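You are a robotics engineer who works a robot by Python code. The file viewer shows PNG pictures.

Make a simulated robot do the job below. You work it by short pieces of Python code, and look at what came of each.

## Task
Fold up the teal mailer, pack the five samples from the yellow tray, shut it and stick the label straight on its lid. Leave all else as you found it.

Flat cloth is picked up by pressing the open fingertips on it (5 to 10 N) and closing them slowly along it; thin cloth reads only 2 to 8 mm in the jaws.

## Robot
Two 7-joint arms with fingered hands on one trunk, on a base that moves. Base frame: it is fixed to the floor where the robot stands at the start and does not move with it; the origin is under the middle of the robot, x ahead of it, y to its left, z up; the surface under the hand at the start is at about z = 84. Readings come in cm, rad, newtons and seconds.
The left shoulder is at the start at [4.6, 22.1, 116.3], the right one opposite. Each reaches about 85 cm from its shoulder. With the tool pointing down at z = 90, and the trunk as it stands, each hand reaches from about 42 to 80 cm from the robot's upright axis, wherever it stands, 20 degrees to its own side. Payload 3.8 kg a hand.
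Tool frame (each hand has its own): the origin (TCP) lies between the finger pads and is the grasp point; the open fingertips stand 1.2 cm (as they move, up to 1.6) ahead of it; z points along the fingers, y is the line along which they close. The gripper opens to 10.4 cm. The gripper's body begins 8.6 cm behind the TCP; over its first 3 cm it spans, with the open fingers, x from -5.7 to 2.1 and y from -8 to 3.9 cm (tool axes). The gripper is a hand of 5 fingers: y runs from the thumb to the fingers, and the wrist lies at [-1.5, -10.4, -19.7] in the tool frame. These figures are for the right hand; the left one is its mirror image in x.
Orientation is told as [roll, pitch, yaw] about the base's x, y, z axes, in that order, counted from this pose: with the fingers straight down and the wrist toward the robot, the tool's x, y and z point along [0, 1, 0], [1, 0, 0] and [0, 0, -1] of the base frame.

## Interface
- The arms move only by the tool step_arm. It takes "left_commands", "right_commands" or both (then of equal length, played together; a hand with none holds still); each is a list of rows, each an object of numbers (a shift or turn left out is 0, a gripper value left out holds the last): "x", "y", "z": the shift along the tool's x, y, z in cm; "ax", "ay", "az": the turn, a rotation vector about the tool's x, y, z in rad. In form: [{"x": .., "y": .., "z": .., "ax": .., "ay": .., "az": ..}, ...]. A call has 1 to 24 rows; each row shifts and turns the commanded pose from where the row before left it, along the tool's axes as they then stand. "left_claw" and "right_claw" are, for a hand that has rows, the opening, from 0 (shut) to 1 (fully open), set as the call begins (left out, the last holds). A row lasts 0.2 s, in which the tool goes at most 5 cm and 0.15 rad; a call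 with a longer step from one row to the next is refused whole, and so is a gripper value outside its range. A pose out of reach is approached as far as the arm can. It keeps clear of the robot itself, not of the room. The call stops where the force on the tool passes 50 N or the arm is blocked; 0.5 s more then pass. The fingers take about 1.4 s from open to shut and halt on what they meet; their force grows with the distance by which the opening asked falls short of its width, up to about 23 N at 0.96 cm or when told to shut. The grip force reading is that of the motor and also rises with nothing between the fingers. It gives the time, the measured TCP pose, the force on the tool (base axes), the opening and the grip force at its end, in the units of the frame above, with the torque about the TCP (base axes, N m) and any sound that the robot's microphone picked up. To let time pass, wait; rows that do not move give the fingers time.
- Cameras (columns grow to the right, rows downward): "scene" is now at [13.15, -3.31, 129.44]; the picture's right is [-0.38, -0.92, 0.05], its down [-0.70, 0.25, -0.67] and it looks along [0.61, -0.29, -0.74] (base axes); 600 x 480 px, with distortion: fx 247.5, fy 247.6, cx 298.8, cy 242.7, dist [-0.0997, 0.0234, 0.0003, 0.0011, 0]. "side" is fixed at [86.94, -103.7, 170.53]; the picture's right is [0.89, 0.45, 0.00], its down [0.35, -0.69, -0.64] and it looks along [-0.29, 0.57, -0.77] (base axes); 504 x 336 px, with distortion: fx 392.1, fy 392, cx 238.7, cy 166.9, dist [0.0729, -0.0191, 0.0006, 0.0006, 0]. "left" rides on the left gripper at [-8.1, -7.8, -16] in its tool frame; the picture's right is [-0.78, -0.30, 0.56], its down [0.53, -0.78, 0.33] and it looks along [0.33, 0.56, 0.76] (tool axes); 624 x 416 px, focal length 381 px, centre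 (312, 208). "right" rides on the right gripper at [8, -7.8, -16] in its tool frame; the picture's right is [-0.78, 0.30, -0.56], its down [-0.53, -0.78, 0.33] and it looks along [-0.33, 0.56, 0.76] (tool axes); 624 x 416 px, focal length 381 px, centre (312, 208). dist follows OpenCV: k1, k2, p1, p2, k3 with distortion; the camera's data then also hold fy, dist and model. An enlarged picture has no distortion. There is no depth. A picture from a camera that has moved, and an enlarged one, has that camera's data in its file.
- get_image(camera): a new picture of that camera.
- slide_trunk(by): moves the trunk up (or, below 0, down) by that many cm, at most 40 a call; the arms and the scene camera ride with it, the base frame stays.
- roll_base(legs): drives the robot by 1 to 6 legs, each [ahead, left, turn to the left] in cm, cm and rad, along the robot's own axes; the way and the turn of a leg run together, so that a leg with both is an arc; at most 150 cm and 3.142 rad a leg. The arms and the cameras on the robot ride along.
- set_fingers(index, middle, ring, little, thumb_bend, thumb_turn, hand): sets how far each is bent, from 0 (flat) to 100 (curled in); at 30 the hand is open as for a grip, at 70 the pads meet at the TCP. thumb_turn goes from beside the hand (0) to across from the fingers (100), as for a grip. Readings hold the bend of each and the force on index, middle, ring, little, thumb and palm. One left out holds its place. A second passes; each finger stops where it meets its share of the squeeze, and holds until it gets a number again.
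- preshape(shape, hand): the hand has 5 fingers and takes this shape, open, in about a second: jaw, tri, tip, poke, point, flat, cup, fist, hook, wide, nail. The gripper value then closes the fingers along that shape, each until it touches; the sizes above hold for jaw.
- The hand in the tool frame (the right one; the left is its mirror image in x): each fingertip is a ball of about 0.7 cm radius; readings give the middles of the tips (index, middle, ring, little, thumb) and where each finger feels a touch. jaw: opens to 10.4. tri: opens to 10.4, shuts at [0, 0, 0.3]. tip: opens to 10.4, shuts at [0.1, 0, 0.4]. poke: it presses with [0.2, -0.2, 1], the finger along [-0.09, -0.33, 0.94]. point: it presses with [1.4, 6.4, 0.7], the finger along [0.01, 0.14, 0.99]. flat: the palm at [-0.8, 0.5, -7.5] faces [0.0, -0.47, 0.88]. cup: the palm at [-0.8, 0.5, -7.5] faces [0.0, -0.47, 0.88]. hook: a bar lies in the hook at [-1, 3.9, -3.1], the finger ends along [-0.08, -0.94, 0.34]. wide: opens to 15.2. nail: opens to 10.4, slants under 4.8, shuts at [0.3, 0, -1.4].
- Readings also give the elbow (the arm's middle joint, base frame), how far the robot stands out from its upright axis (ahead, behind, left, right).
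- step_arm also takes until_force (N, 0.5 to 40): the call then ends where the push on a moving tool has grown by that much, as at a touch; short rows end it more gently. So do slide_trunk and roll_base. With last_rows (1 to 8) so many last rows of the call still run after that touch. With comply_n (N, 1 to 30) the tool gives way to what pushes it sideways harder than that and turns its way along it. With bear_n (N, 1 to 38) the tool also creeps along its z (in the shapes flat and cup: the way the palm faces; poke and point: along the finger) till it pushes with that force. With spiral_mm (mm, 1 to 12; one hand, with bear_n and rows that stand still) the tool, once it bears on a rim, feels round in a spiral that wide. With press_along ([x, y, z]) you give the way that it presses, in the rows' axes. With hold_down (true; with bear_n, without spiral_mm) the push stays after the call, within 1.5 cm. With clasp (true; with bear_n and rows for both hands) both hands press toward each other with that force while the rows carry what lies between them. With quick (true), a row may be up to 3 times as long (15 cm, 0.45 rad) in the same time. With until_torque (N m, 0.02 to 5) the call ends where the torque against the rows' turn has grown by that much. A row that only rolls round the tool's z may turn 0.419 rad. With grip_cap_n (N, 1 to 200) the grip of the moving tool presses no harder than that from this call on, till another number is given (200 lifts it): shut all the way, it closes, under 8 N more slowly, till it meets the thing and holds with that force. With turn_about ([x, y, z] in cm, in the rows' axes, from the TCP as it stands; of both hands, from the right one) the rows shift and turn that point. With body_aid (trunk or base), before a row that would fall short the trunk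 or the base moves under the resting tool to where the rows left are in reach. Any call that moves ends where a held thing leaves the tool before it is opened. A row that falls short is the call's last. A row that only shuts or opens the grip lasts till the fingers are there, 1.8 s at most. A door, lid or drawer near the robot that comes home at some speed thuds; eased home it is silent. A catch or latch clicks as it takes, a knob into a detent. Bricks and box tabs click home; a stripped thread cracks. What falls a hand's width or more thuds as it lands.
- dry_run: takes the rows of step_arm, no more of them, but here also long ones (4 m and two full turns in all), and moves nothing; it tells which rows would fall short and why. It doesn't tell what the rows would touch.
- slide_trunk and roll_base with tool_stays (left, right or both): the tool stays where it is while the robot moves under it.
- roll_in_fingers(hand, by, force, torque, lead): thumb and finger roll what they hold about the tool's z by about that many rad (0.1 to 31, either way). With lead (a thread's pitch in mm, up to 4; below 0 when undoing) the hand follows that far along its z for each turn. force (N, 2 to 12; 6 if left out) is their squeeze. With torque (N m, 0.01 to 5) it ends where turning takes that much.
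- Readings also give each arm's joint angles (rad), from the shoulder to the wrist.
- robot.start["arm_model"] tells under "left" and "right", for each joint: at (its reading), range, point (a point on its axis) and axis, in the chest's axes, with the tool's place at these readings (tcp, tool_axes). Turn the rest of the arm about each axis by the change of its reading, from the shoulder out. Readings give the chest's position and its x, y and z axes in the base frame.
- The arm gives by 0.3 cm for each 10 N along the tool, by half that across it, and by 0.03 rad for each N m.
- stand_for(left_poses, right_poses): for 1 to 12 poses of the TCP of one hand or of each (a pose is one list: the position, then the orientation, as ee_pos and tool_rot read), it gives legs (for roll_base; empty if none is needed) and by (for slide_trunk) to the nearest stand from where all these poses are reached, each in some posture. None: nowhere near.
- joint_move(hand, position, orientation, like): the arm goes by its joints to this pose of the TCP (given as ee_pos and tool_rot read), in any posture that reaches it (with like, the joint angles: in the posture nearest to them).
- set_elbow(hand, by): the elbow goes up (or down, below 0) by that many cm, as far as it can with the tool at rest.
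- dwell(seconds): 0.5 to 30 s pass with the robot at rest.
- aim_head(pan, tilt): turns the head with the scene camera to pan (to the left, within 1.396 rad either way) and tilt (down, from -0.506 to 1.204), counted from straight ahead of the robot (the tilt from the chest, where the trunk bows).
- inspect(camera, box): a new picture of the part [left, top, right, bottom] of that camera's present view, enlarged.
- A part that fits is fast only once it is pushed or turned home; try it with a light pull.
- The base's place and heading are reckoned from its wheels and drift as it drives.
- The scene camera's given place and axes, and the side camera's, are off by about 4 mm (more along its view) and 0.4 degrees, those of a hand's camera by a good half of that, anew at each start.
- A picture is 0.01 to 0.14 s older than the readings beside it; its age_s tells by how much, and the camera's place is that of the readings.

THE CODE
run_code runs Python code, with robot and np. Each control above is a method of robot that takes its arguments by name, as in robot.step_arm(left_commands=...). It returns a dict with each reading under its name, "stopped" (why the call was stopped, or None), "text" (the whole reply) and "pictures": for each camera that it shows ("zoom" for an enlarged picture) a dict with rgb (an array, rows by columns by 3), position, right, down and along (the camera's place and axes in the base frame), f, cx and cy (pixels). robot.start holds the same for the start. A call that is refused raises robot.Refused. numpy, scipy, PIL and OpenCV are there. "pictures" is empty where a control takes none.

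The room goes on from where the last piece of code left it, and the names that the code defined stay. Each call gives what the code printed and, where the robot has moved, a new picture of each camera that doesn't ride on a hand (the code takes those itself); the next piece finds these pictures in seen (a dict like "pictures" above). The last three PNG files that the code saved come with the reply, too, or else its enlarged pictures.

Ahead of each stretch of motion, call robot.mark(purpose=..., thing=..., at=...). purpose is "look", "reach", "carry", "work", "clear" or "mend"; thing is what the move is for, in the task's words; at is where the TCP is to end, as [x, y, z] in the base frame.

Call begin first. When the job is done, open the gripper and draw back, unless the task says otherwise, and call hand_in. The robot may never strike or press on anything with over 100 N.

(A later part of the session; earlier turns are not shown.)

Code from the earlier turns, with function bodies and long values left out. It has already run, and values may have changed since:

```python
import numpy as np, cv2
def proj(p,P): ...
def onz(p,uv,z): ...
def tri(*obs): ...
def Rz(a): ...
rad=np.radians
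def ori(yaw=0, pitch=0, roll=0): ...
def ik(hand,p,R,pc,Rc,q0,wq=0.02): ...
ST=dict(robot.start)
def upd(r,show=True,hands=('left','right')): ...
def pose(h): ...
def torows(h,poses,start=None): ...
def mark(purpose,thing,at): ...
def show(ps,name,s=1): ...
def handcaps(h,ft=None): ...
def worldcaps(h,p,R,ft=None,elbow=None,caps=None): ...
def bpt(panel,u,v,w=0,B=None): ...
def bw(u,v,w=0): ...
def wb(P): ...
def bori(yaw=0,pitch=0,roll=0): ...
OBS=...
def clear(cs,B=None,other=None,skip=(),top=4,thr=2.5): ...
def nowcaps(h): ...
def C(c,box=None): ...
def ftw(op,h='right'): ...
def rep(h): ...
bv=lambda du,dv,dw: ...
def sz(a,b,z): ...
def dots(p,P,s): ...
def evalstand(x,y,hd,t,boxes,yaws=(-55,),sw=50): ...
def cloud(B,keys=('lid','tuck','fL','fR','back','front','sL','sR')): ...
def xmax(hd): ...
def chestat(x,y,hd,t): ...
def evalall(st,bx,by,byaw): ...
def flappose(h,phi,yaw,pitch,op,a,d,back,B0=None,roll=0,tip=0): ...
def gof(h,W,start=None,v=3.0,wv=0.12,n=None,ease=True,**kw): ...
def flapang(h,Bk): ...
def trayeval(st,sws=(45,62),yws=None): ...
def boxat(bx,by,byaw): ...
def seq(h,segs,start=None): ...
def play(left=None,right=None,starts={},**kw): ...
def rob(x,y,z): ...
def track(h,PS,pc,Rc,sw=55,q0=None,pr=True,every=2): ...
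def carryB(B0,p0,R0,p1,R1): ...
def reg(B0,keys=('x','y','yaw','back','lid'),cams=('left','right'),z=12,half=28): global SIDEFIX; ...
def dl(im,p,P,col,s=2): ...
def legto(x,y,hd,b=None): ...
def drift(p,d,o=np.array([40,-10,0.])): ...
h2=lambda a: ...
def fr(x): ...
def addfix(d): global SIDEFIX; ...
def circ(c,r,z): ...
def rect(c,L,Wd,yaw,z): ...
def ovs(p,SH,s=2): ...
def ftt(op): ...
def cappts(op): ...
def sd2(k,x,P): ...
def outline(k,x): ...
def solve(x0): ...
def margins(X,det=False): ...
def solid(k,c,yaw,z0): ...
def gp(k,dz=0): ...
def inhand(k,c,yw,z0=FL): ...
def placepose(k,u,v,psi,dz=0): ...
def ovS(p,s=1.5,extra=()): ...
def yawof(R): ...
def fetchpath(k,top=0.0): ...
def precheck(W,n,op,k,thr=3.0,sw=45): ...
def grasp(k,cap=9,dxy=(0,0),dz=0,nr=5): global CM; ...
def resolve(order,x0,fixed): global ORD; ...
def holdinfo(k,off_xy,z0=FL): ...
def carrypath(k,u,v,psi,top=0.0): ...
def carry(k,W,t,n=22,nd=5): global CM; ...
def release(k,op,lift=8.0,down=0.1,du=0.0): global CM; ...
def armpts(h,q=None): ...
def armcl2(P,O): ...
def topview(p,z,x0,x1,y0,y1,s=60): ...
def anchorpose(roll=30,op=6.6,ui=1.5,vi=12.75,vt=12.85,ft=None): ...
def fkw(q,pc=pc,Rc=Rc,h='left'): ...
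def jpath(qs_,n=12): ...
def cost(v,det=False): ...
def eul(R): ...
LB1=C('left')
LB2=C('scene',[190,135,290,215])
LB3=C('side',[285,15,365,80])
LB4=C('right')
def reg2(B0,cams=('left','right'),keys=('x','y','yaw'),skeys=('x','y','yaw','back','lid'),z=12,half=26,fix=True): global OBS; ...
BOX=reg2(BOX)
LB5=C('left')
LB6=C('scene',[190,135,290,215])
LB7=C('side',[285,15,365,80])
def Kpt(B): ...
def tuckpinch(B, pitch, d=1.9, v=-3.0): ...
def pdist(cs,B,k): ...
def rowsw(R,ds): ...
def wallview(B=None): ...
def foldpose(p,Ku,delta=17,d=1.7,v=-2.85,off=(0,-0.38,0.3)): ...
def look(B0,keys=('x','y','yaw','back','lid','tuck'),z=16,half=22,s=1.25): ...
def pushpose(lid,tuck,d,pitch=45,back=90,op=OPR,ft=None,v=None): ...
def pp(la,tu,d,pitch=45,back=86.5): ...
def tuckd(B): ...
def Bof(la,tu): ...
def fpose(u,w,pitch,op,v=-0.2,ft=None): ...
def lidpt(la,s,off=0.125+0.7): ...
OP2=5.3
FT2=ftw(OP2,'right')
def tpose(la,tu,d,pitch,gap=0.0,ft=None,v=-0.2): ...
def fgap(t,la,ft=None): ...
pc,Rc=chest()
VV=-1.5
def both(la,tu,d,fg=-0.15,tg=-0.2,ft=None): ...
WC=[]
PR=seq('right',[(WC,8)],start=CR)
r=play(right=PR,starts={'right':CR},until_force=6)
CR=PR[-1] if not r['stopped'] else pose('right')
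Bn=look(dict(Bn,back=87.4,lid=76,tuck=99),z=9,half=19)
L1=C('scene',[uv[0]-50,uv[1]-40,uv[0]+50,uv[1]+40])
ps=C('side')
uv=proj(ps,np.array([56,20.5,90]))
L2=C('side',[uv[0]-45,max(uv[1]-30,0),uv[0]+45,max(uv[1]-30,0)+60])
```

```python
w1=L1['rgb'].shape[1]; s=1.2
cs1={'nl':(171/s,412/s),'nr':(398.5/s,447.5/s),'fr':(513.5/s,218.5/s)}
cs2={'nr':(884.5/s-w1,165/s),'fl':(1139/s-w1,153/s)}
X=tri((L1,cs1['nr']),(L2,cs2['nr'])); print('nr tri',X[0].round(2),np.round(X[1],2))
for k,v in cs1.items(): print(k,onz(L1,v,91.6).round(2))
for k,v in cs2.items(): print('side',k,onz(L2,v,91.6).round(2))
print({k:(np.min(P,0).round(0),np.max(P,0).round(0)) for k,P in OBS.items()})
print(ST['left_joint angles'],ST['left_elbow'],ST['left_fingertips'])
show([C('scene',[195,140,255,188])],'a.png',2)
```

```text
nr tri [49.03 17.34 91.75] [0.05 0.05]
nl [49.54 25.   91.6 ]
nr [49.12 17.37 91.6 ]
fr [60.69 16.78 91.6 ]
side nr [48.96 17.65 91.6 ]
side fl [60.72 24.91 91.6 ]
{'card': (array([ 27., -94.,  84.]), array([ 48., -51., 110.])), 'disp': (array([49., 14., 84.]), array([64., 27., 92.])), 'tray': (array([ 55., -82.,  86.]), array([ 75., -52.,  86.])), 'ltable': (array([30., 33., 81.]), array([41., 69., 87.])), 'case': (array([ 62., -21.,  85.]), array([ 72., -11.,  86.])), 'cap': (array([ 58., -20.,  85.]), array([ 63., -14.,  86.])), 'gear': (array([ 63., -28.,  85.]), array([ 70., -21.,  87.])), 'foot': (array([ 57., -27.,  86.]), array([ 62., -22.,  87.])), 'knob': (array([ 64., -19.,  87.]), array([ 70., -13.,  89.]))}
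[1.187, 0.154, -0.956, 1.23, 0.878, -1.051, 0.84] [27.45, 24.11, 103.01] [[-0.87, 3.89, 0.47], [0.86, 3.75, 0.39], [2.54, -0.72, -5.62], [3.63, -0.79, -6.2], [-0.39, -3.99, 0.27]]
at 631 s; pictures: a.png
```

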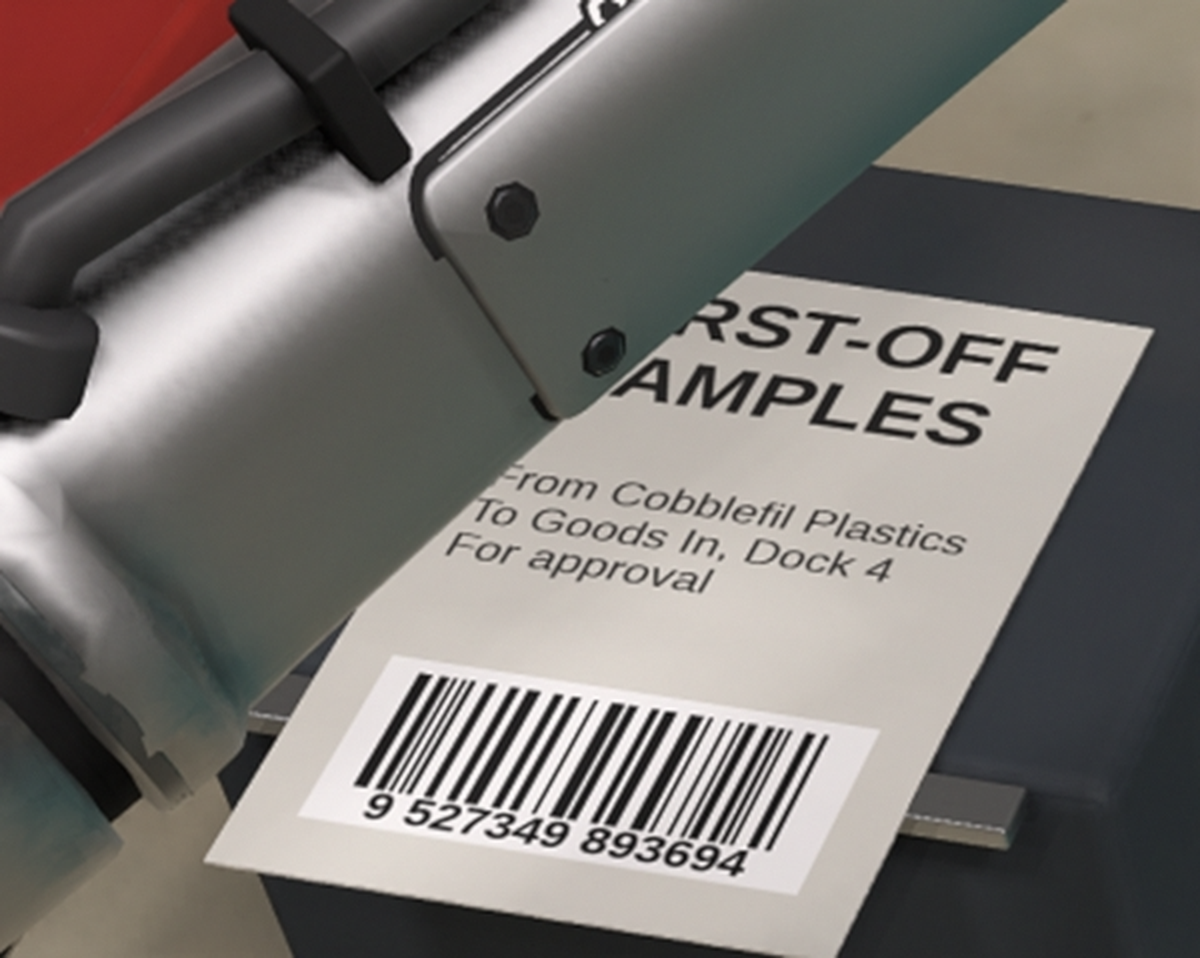

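```python
for k in('case','cap','gear','foot','knob'): OBS.pop(k,None)
print('bar',onz(L1,(461/1.2,398/1.2),91.5).round(2),onz(L1,(466/1.2,383/1.2),91.5).round(2))
LE=np.array([49.3,21.2,91.7]); LY=-3.0; lu=Rz(rad(LY))@[1,0,0]
RG=ori(LY,60); PRE=(LE+lu*(-3.2)+[0,0,0.3],RG)
pL,RL=pose('left')
WL=[(pL+bv(-0.3,1.5,5.5),bori(0,5,-28)),(np.array([55.,3.5,101.5]),ori(-5,22,-18)),(np.array([47.5,14,98.5]),ori(-4,45,-7)),(LE+lu*(-4.2)+[0,-1.0,1.8],ori(LY,56,-1)),PRE]
def lp(la,s,pitch,pen=0.0):
    P=lidpt(la,s,0.125+0.7-pen); return fpose(P[0],P[2],pitch,OP2,v=VV)
W1=[lp(73.5,4.2,20,0.0),lp(75,2.6,23,0.1)]
W2=[lp(80,2.4,25,0.15),lp(87,2.3,28,0.15)]
q=np.array(ST['right_joint angles'])
for t,la in zip(W1+W2+[lp(92,2.3,28)],[73.5,75,80,87,92]):
    q,e,el,wr=ik('right',*t,pc,Rc,q); print(wb(t[0]).round(1),'th',wb(t[0]+t[1]@FT2[4]).round(1),el.round(0),clear(worldcaps('right',*t,elbow=el,caps=handcaps('right',FT2)),Bof(la,90),thr=2.5))
PL=seq('left',[(WL,18)]); q=np.array(ST['left_joint angles']); FL=ftt(3.6)
for t in PL:
    q,e,el,wr=ik('left',*t,pc,Rc,q); print(t[0].round(1),el.round(0),wr.round(0),round(e,2),q.round(2),clear(worldcaps('left',*t,elbow=el,caps=handcaps('left',FL)),Bof(78,90),other=nowcaps('right'),thr=2.5))
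print(robot.dry_run(left_commands=torows('left',PL))['text'])
```

```text
bar [51.7  16.11 91.5 ] [52.4  16.15 91.5 ]
[-6.  -1.5 11.7] th [-9.2 -1.5 10.3] [ 21. -36.  92.] [(-0.1, 'f1c', 'lid'), (0.3, 'thc', 'tuck'), (1.0, 'elbow', 'table'), (1.2, 'thc', 'front')]
[-7.6 -1.5 11.5] th [-10.7  -1.5   9.9] [ 19. -37.  91.] [(-0.2, 'f0c', 'lid'), (1.5, 'thc', 'front'), (1.8, 'thc', 'tuck')]
[-8.1 -1.5 10.2] th [-11.2  -1.5   8.5] [ 17. -37.  91.] [(-0.2, 'f0c', 'lid'), (1.1, 'thc', 'front'), (1.8, 'f0c', 'tuck')]
[-8.5 -1.5  8.4] th [-11.4  -1.5   6.5] [ 15. -39.  91.] [(-0.2, 'f0c', 'lid'), (1.4, 'thc', 'front'), (1.7, 'f0c', 'tuck')]
[-8.5 -1.5  7.3] th [-11.5  -1.5   5.4] [ 15. -39.  91.] [(-0.1, 'f1c', 'lid'), (1.6, 'thc', 'front'), (1.7, 'f0c', 'tuck')]
[63.3 -5.1 95. ] [ 27.  25. 104.] [ 53.   6. 111.] 0.0 [ 1.2   0.17 -0.95  1.27  0.87 -1.07  0.84] [(0.4, 'f0c', 'fL'), (0.4, 'f0c', 'lid'), (1.2, 'thc', 'pL'), (1.3, 'f1c', 'sL')]
[63.2 -4.7 96.8] [ 27.  25. 104.] [ 53.   7. 113.] 0.0 [ 1.22  0.19 -0.94  1.31  0.87 -1.08  0.84] [(1.1, 'thc', 'lid'), (1.2, 'thc', 'fL'), (2.3, 'thc', 'tuck')]
[63.2 -4.1 98.3] [ 27.  26. 104.] [ 52.   7. 114.] 0.0 [ 1.23  0.21 -0.94  1.35  0.87 -1.09  0.83] [(2.4, 'thc', 'fL'), (2.4, 'thc', 'lid')]
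[62.9 -3.4 99.2] [ 27.  27. 104.] [ 51.   8. 115.] 0.0 [ 1.23  0.25 -0.94  1.41  0.83 -1.09  0.85] []
[ 61.8  -2.1 100. ] [ 26.  29. 104.] [ 49.   8. 115.] 0.0 [ 1.2   0.31 -0.94  1.54  0.75 -1.11  0.91] []
[ 59.6  -0.5 100.8] [ 24.  31. 103.] [ 46.   9. 116.] 0.0 [ 1.16  0.4  -0.94  1.71  0.66 -1.14  0.99] []
[ 57.    1.6 101.3] [ 23.  33. 103.] [ 42.  10. 115.] 0.0 [ 1.11  0.5  -0.93  1.89  0.56 -1.18  1.05] []
[ 54.8   3.8 101.5] [ 20.  36. 102.] [ 38.  11. 115.] 0.0 [ 1.05  0.59 -0.93  2.05  0.46 -1.19  1.1 ] []
[ 52.8   6.1 101.2] [ 17.  38. 101.] [ 35.  12. 113.] 0.0 [ 0.95  0.7  -0.91  2.18  0.33 -1.16  1.14] []
[ 50.9   8.5 100.6] [ 14.  40. 101.] [ 32.  14. 111.] 0.0 [ 0.84  0.81 -0.89  2.29  0.18 -1.1   1.19] []
[49.2 10.9 99.8] [ 10.  42. 101.] [ 29.  16. 108.] 0.0 [ 0.73  0.93 -0.87  2.38  0.   -1.03  1.26] []
[47.9 13.2 98.9] [  7.  43. 102.] [ 27.  17. 106.] 0.0 [ 0.6   1.03 -0.85  2.42 -0.2  -0.95  1.37] []
[46.9 15.2 97.9] [  5.  44. 103.] [ 26.  19. 104.] 0.0 [ 0.5   1.11 -0.83  2.43 -0.39 -0.89  1.5 ] []
[46.1 17.1 96.6] [  3.  45. 104.] [ 24.  20. 101.] 0.0 [ 0.4   1.19 -0.82  2.43 -0.59 -0.85  1.64] []
[45.5 18.6 95.4] [  1.  45. 105.] [24. 22. 99.] 0.0 [ 0.33  1.24 -0.82  2.4  -0.77 -0.83  1.78] []
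[45.2 19.9 94.2] [  1.  45. 105.] [23. 23. 97.] 0.0 [ 0.28  1.25 -0.83  2.36 -0.93 -0.84  1.89] []
[45.2 20.7 93.1] [  0.  45. 105.] [23. 23. 95.] 0.0 [ 0.25  1.25 -0.84  2.31 -1.06 -0.84  1.99] []
[46.1 21.4 92. ] [  1.  45. 104.] [24. 24. 93.] 0.0 [ 0.25  1.2  -0.85  2.23 -1.2  -0.84  2.07] [(2.3, 'f0c', 'disp')]
every row is in reach
left fingertips at the last pose, as now bent (base frame): [[48.4, 20.1, 94.3], [48.4, 21.9, 94.3], [41.1, 23.9, 93.4], [40.6, 25.0, 93.7], [44.4, 20.9, 87.6]]
at 631 s; pictures: scene, side
```

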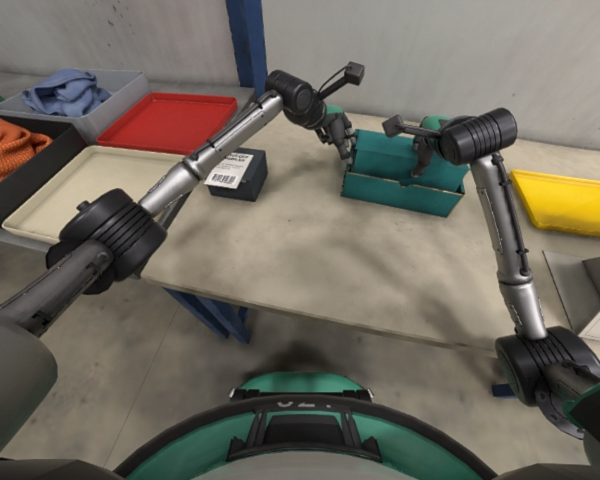

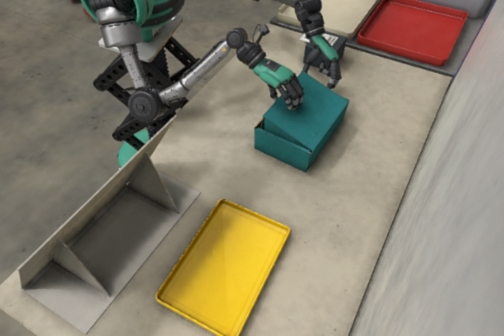

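```python
mark('work','mailer lid',W1[-1][0])
PR=seq('right',[(W1,4)],start=CR); r=play(right=PR,starts={'right':CR}); CR=PR[-1]
Bn=look(dict(Bn,back=87.4,lid=77,tuck=93),z=9,half=19); print('tip',wb(bpt('tuck',40.7,0,0,Bn)).round(2),'edge',wb(bpt('lid',33.05,0,0,Bn)).round(2))
```

```text
t 632.7 stopped: None {'left_still pressing with': 18, 'left_touch': [[-0.61, 4.05, 1.1], None, None, None, [0.11, -4.46, 1.11]], 'right_touch': [[0.59, 3.08, 0.78], [-1.18, 3.43, 1.22], None, None, None], "right joints allow a turn about the tool's z of": [1.571, -4.189]}
  right [56.8, -19.49, 95.94] [  0.1 -23.4  -5.8] F [2.3, 0.2, 2.6] w 5.43 ff [1.0, 2.1, 0.0, 0.1, 0.0, 0.0] elb [ 19. -37.  91.]
{'x': 64.56, 'y': -18.86, 'yaw': -5.9, 'back': 87.48, 'lid': 74.56, 'tuck': 103.9} n 525 med 0.046
tip [-7.43 -0.01  5.63] edge [-6.89 -0.01 13.26]
at 633 s; pictures: scene, side, a.png, c.png
```

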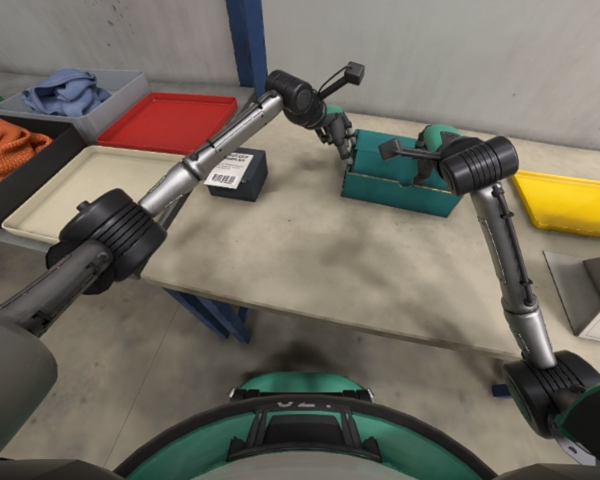

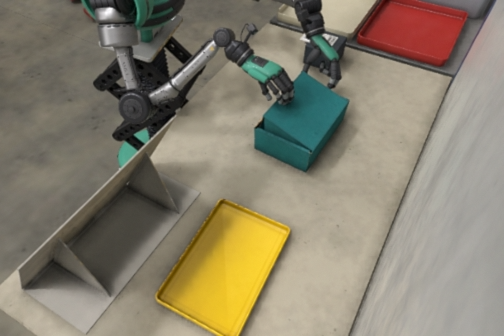

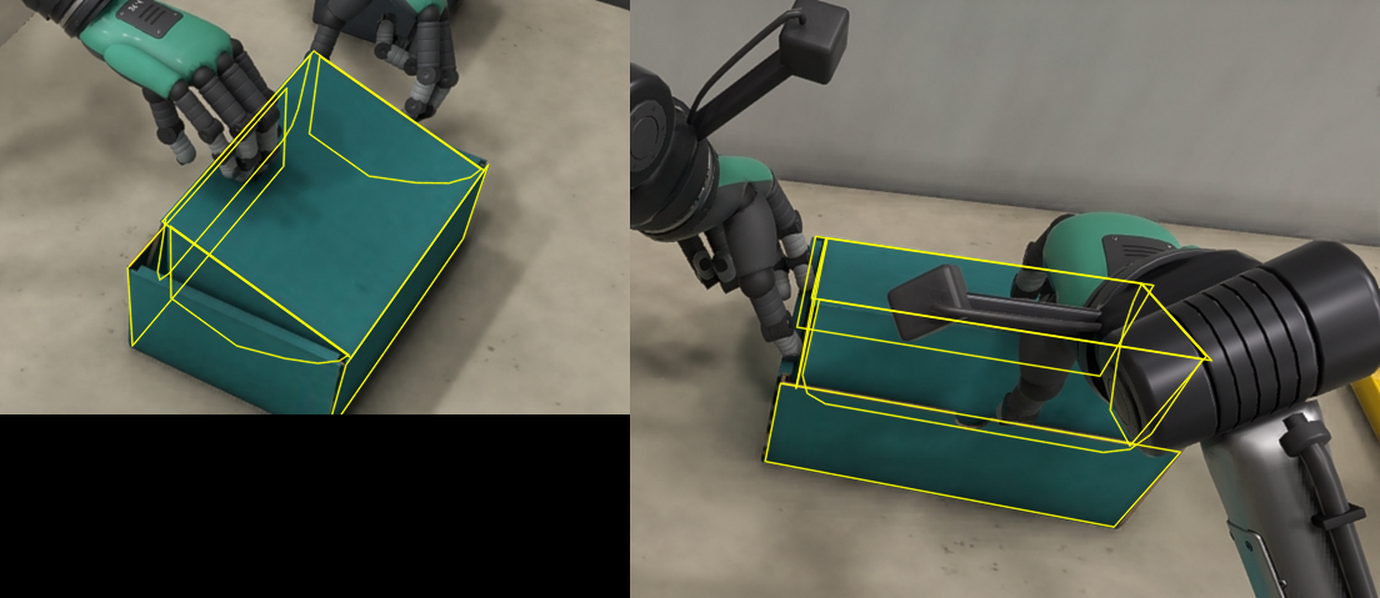

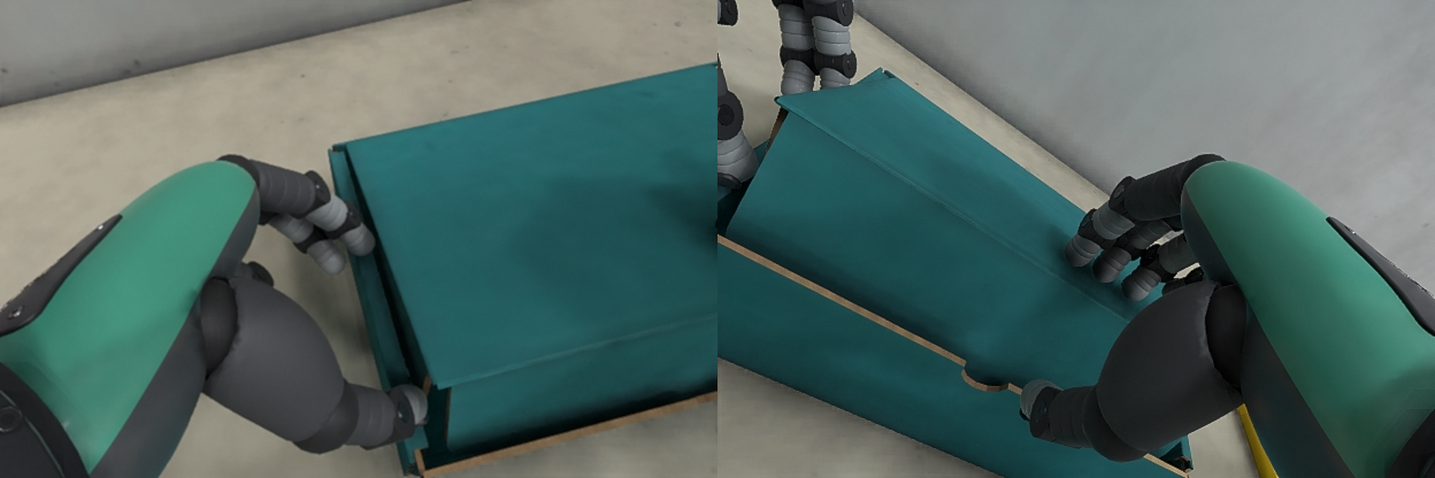

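```python
W2=[lp(80,2.4,25,0.3),lp(89,2.3,28,0.3)]
mark('work','mailer lid',W2[-1][0])
PR=seq('right',[(None,2),(W2,16)],start=CR)
CL=(pL+[0,0,-0.0],RL)
r=play(left=PL[:8],right=PR[:8],starts={'right':CR})
if not r['stopped']:
    r=play(left=PL[8:],right=PR[8:],starts={'right':PR[7]},left_claw=3.6/10.4)
CR=PR[-1]; CL=PL[-1]
Bn=look(dict(Bn,back=87.4,lid=90,tuck=88),keys=('x','y','yaw','back','lid'),z=7,half=18); print('edge',wb(bpt('lid',33.05,0,0,Bn)).round(2)); rep('right')
```

```text
t 634.9 stopped: None {'right_touch': [None, [-1.16, 3.27, 1.23], None, None, None], "left joints allow a turn about the tool's z of": [3.84, -1.92], "right joints allow a turn about the tool's z of": [1.571, -4.363]}
  left [54.41, 3.54, 100.64] [-18.3 -21.4   1.9] F [0.3, 0.1, -1.3] w 6.34 ff [0.1, 0.0, 0.0, 0.0, 0.0, 0.1] elb [ 20.  36. 102.]
  right [56.56, -19.52, 94.69] [ -0.2 -24.6  -5.7] F [0.0, -0.4, 2.6] w 5.32 ff [0.2, 2.2, 0.0, 0.0, 0.0, 0.1] elb [ 18. -37.  90.]
  off target left [-0.35 -0.22 -0.86]
t 638.2 stopped: None {"left joints allow a turn about the tool's z of": [1.047, -2.967], "right joints allow a turn about the tool's z of": [1.745, -4.538]}
  left [46.52, 21.32, 91.89] [ -0.4 -59.6  -2.5] F [-0.9, 0.0, -0.4] w 3.62 ff [0.0, 0.1, 0.1, 0.0, 0.1, 0.0] elb [  1.  45. 104.]
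  right [55.87, -19.48, 92.0] [ -0.1 -27.8  -6.1] F [0.0, -0.1, 0.2] w 5.19 ff [0.0, 0.0, 0.1, 0.1, 0.0, 0.1] elb [ 14. -38.  90.]
  off target left [ 0.42 -0.05 -0.11]
{'x': 64.52, 'y': -18.89, 'yaw': -5.99, 'back': 87.03, 'lid': 91.65} n 563 med 0.062
edge [-7.66 -0.03  8.57]
right tcp [-8.58 -1.51  7.65] touch [None, [-5.12, -2.69, 8.09], None, None, None] F [0.0, -0.1, 0.2] [0.0, 0.0, 0.1, 0.1, 0.0, 0.1]
at 638 s; pictures: scene, side, a.png, c.png
```

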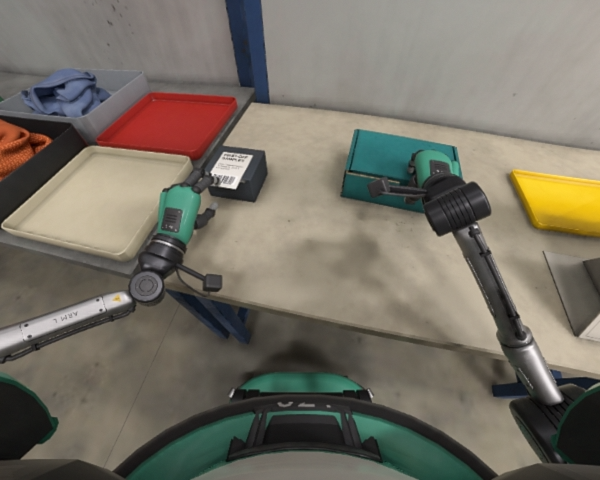

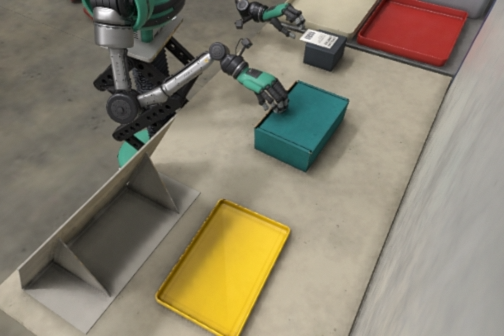

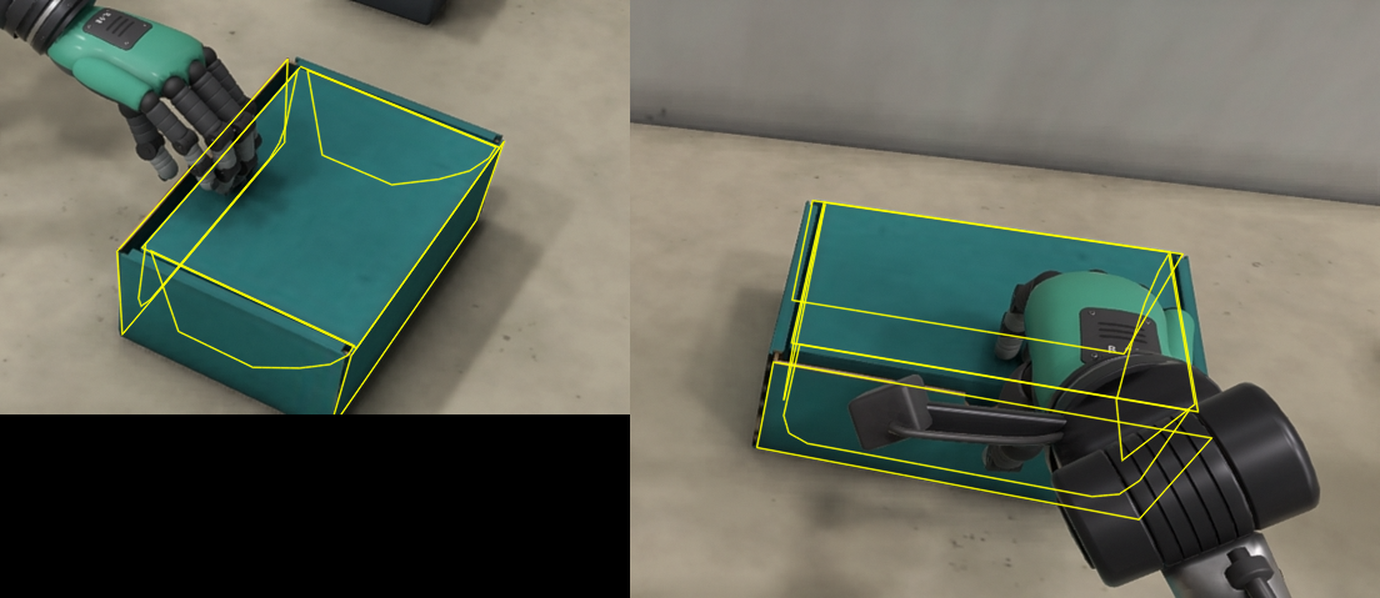

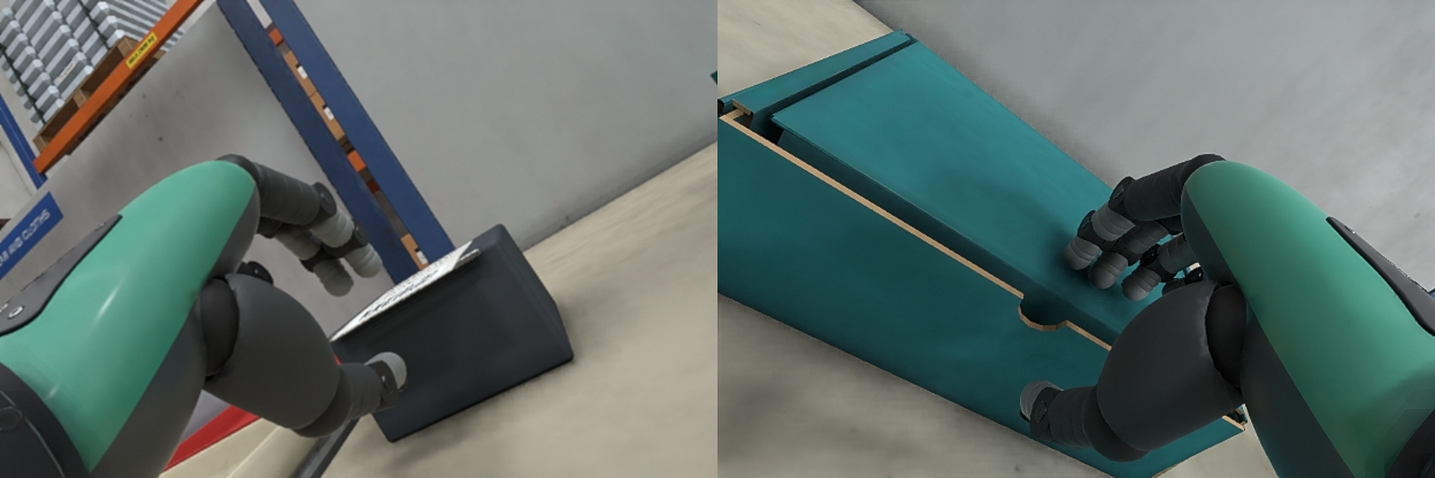

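```python
mark('work','mailer lid',CR[0]-[0,0,0.8])
r=upd(robot.step_arm(right_commands=rowsw(CR[1],[[0,0,-0.3]]*5),until_force=6),hands=('right',)); rep('right')
Bn=look(dict(Bn,lid=93,tuck=88),keys=('x','y','yaw','back','lid','front'),z=7,half=18); print('edge',wb(bpt('lid',33.05,0,0,Bn)).round(2))
```

```text
t 639.7 stopped: stopped in row 5 (right hand): the force on the tool changed by as much as was asked; the commanded pose now lies on the row's line, as far along as the tool got {'right_touch': [None, [-1.03, 3.2, 1.22], None, None, None], "right joints allow a turn about the tool's z of": [1.745, -4.538], 'stopped in row 5 (right hand)': "the force on the tool changed by as much as was asked; the commanded pose now lies on the row's line, as far along as the tool got"}
  right [56.04, -19.33, 91.46] [ -0.2 -28.1  -6.1] F [-0.4, -0.9, 2.2] w 5.3 ff [0.0, 2.2, 0.0, 0.1, 0.0, 0.1] elb [ 15. -38.  90.]
right tcp [-8.43 -1.35  7.11] touch [None, [-5.04, -2.4, 7.55], None, None, None] F [-0.4, -0.9, 2.2] [0.0, 2.2, 0.0, 0.1, 0.0, 0.1]
{'x': 64.55, 'y': -18.94, 'yaw': -6.03, 'back': 87.41, 'lid': 96.0, 'front': 87.04} n 506 med 0.062
edge [-7.66 -0.07  7.21]
at 640 s; pictures: scene, side, a.png, c.png
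```

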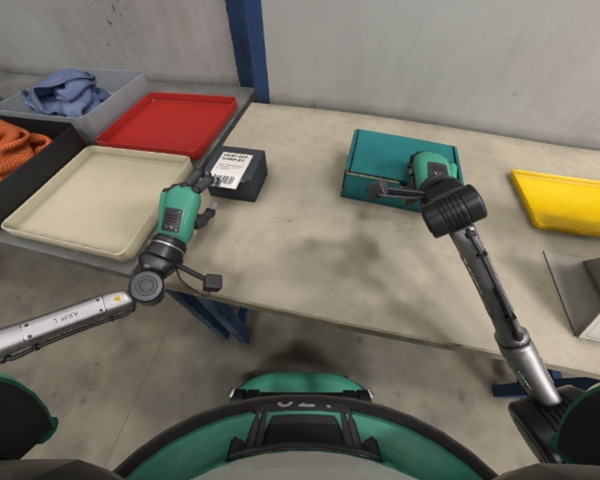

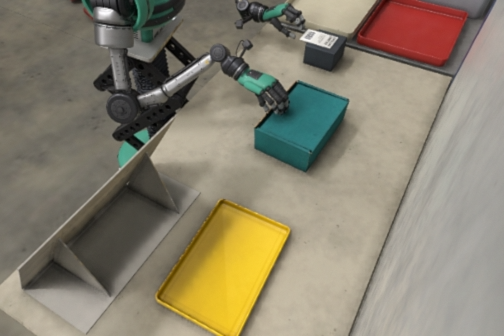

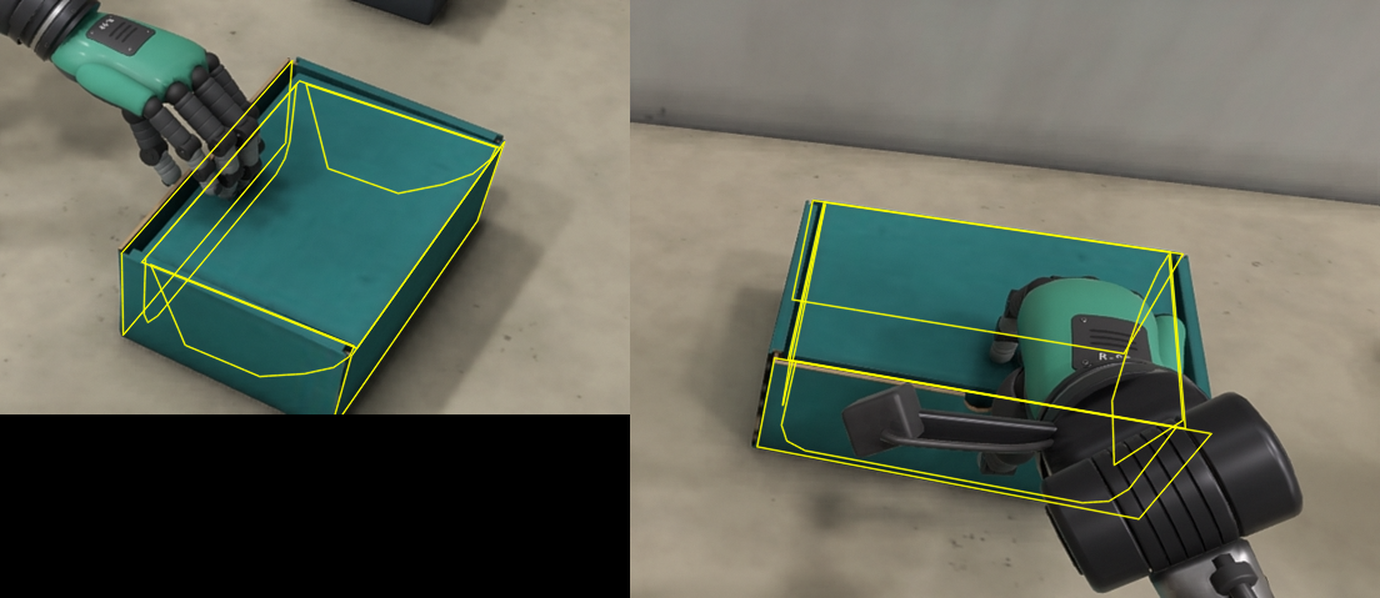

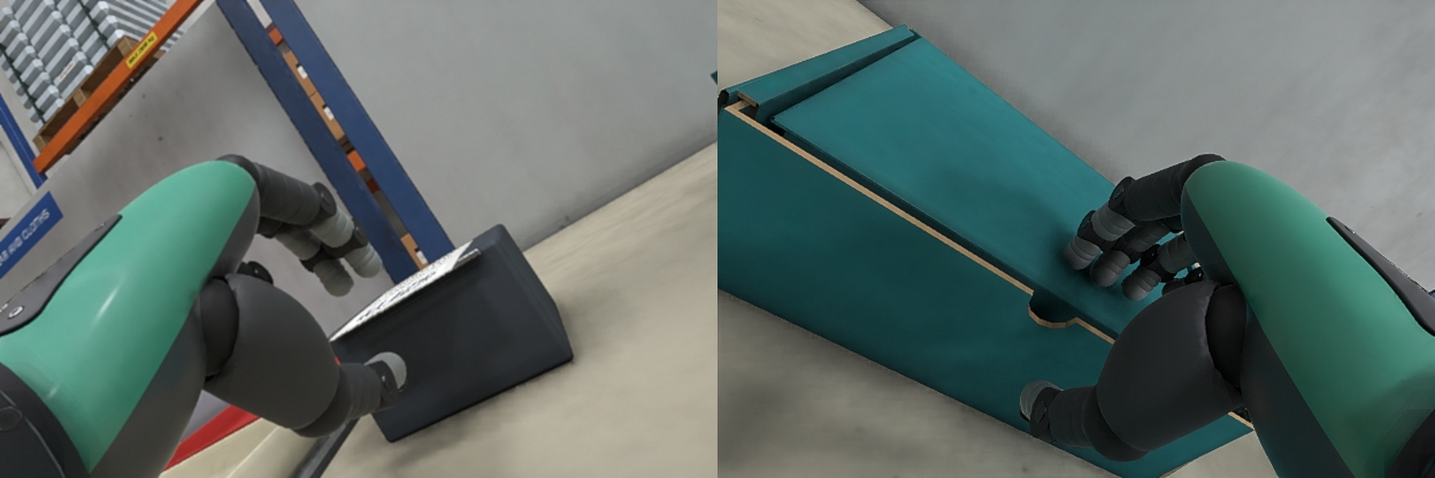

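```python
M1=C('left',[270,180,450,320])
ps=C('scene'); uv=proj(ps,np.array([55,21,91.5])); M2=C('scene',[uv[0]-45,uv[1]-34,uv[0]+45,uv[1]+38])
ps=C('side'); uv=proj(ps,np.array([53,21,90])); M3=C('side',[uv[0]-42,uv[1]-26,uv[0]+42,uv[1]+30])
show([M1],'a.png',2); show([M2],'b.png',1.6); show([M3],'c.png',2); print(M1['rgb'].shape,M2['rgb'].shape,M3['rgb'].shape)
```

```text
(416, 624, 3) (479, 600, 3) (332, 504, 3)
at 640 s; pictures: a.png, b.png, c.png
```

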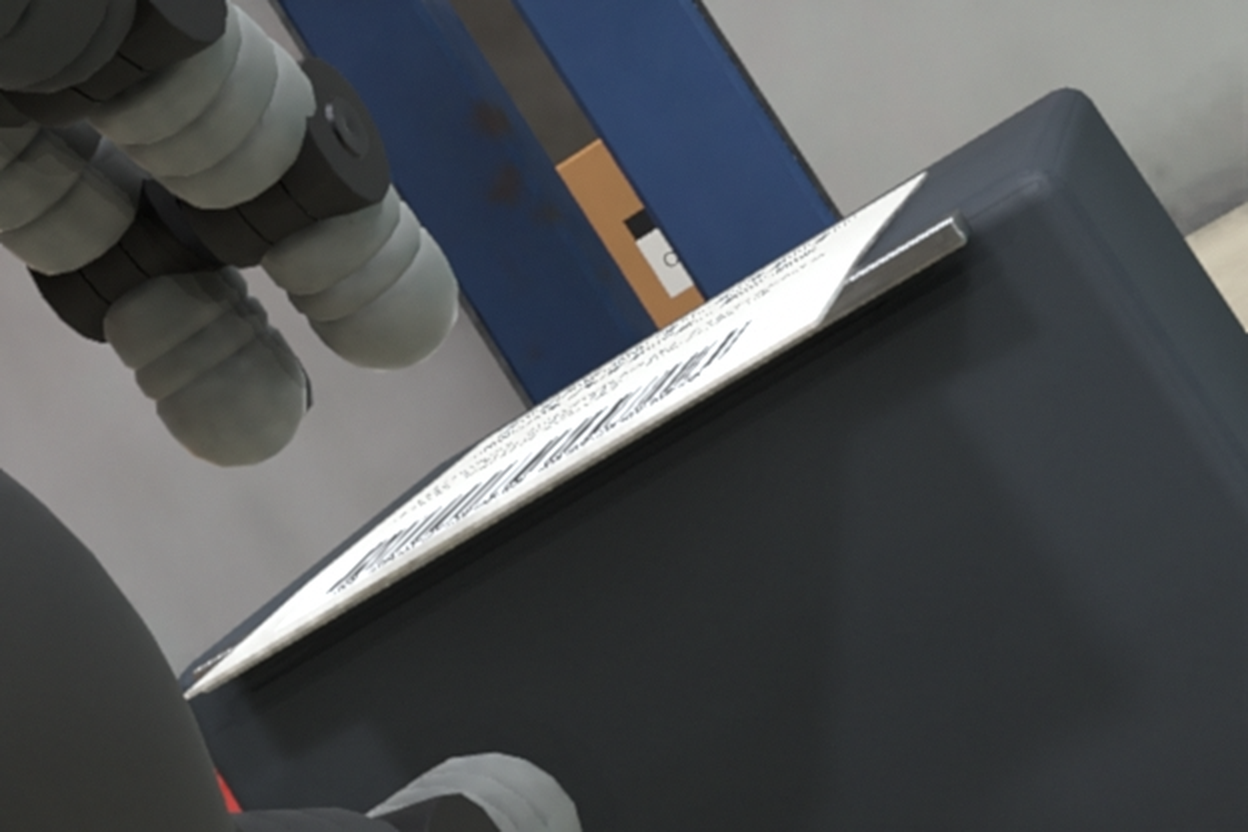

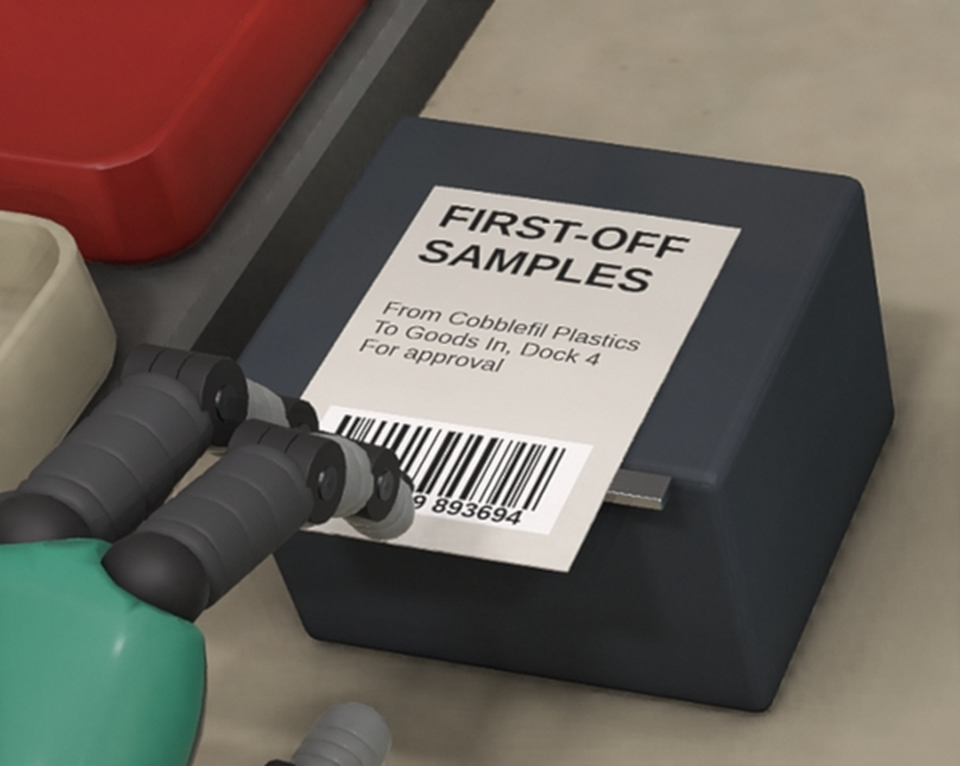

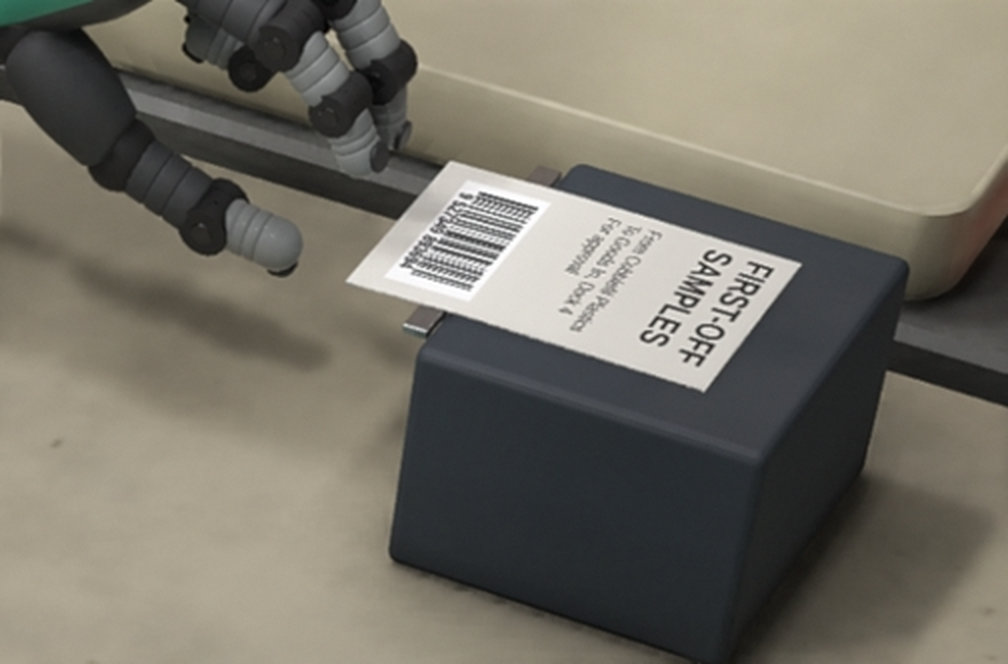

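```python
def px(x,y,s): return ((x+0.5)/s-0.5,(y+0.5)/s-0.5)
obs={'nr':[(M1,px(817,326,2)),(M2,px(569,572,1.6)),(M3,px(345,282,2))],
 'nl':[(M1,px(184,693,2)),(M3,px(452,161,2)),(L1,cs1['nl'])],
 'fr':[(M1,px(928,171,2)),(M2,px(741,229,1.6)),(M3,px(706,391,2))],
 'fl':[(M2,px(435,186,1.6)),(M3,px(803,263,2))],
 'bar':[(M1,px(952,217,2)),(M2,px(663,503,1.6)),(M3,px(403,325,2))],
 'thumb':[(M1,px(503,830,2)),(M2,px(355,738,1.6)),(M3,px(274,243,2))],
 'idx':[(M1,px(388,297,2)),(M3,px(357,150,2))]}
LC={}
for k,o in obs.items():
    X=tri(*o); LC[k]=X[0]; print(k,X[0].round(2),np.round(X[1],2))
p,R=pose('left'); print([(p+R@np.array(f)).round(2) for f in ST['left_fingertips']])
print(np.linalg.norm(LC['nr']-LC['nl']),np.linalg.norm(LC['nr']-LC['fr']),np.degrees(np.arctan2(*(LC['fr']-LC['nr']+LC['fl']-LC['nl'])[[1,0]])))
```

```text
nr [49.04 17.33 91.68] [0.1  0.01 0.1 ]
nl [49.53 24.95 91.7 ] [0.08 0.1  0.07]
fr [60.46 16.67 91.8 ] [0.08 0.03 0.09]
fl [60.91 24.32 91.83] [0.06 0.06]
bar [51.37 15.97 91.7 ] [0.07 0.04 0.1 ]
thumb [45.43 21.16 89.84] [0.17 0.09 0.1 ]
idx [47.96 20.34 94.03] [0.16 0.16]
[array([48.08, 20.33, 93.9 ]), array([48.19, 22.19, 93.91]), array([41.53, 24.11, 94.  ]), array([41.02, 25.19, 94.23]), array([45.48, 21.39, 89.59])]
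7.641617265338336 11.446015390970942 -3.260317947727639
at 640 s; pictures: none, as the robot has not moved
```

```python
BOX.update(c=Bn['c'],yaw=Bn['yaw'],back=87.4,lid=94.5,tuck=84,front=86)
LY=-3.26; lu=Rz(rad(LY))@[1,0,0]; LE=np.array([49.37,21.26,91.5]); RG=ori(LY,60)
GL=(LE+lu*1.38+[0,0.03,0.4],RG)
pR,RR=pose('right')
WR=[(pR+bv(-0.3,0,4.5),bori(2,28)),(bw(-5,-5,14.5),bori(18,27)),(bw(2,-8.5,14.5),bori(45,25))]
PR=seq('right',[(WR,12)]); q=np.array(ST['right_joint angles']); F0=ftw(0,'right')
for t in PR[1::2]+[(bw(4,-0.5,9.3),bori(45,25)),(bw(-4,-0.5,9.0),bori(45,25))]:
    q,e,el,wr=ik('right',*t,pc,Rc,q); print(wb(t[0]).round(1),el.round(0),round(e,2),q.round(2),clear(worldcaps('right',*t,elbow=el,caps=handcaps('right',ftw(3,'right'))),BOX,thr=3))
csR=worldcaps('right',bw(4,-0.5,9.3),bori(45,25),caps=handcaps('right',F0))
q=np.array(ST['left_joint angles'])
for t in [GL,(GL[0]+[0,0,8],RG),(np.array([55,2,102.]),ori(-5,60)),(bw(-3.6,0,15),bori(0,60)),(bw(-3.6,0,10.3),bori(0,60))]:
    q,e,el,wr=ik('left',*t,pc,Rc,q); print(t[0].round(1),el.round(0),wr.round(0),round(e,2),q.round(2),clear(worldcaps('left',*t,elbow=el,caps=handcaps('left',ftt(0))),BOX,other=csR,thr=3))
print(robot.dry_run(right_commands=torows('right',PR))['text'])
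```

```text
[-8.7 -1.3 10.6] [ 16. -38.  90.] 0.0 [ 0.23  0.49 -0.24  2.3  -0.15 -1.33  0.69] [(1.0, 'thc', 'front'), (2.4, 'thc', 'lid'), (2.4, 'thc', 'tuck')]
[-7.9 -2.2 13.2] [ 17. -40.  92.] 0.0 [ 0.26  0.57 -0.14  2.31  0.09 -1.3   0.58] [(2.9, 'thc', 'front')]
[-4.7 -5.2 14.5] [ 18. -43.  94.] 0.0 [ 0.28  0.69  0.03  2.18  0.5  -1.13  0.33] []
[-1.9 -6.9 14.5] [ 19. -44.  96.] 0.0 [ 0.35  0.75  0.07  1.99  0.87 -1.04  0.  ] []
[ 0.3 -8.  14.5] [ 21. -44.  97.] 0.0 [ 0.46  0.75  0.06  1.79  1.11 -1.06 -0.29] []
[ 2.  -8.5 14.5] [ 23. -43.  98.] 0.0 [ 0.58  0.74  0.03  1.63  1.24 -1.11 -0.48] []
[ 4.  -0.5  9.3] [ 25. -39.  96.] 0.0 [ 0.64  0.58 -0.14  1.55  1.07 -0.99 -0.45] [(-0.7, 'thc', 'lid'), (1.7, 'f2c', 'back')]
[-4.  -0.5  9. ] [ 19. -41.  93.] 0.0 [ 0.35  0.62 -0.01  1.91  1.   -1.01 -0.3 ] [(-0.7, 'thc', 'lid'), (1.0, 'thb', 'tuck'), (1.6, 'thb', 'front'), (2.9, 'elbow', 'table')]
[50.7 21.2 91.9] [  3.  43. 101.] [29. 24. 93.] 0.0 [ 0.4   1.09 -0.9   2.09 -1.14 -0.75  2.03] [(-0.6, 'thc', 'disp')]
[50.7 21.2 99.9] [  4.  45. 105.] [ 29.  24. 101.] 0.0 [ 0.52  1.2  -0.85  2.27 -0.81 -0.76  1.83] []
[ 55.   2. 102.] [17. 33. 96.] [ 33.   5. 103.] 0.0 [ 0.79  0.53 -1.11  2.09 -0.69 -1.01  1.33] []
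[ 61.  -18.6  99.4] [25. 15. 98.] [ 39. -15. 100.] 0.0 [ 1.   -0.14 -1.32  1.34 -0.83 -1.07  1.5 ] [(0.3, 'palm0', 'other:cam'), (1.3, 'f0c', 'other:tha'), (1.9, 'palm0', 'other:stalk'), (2.3, 'f0b', 'other:palm0')]
[ 61.  -18.6  94.6] [24. 14. 97.] [ 39. -15.  95.] 0.0 [ 0.96 -0.15 -1.38  1.24 -0.92 -1.05  1.63] [(0.7, 'thc', 'lid'), (1.7, 'thb', 'front'), (1.8, 'thb', 'tuck'), (2.5, 'f0b', 'other:tha')]
every row is in reach
right fingertips at the last pose, as now bent (base frame): [[67.7, -25.2, 99.8], [68.9, -26.5, 99.8], [69.8, -27.9, 100.2], [70.4, -29.2, 101.4], [63.4, -29.6, 97.1]]
at 640 s; pictures: scene, side
```

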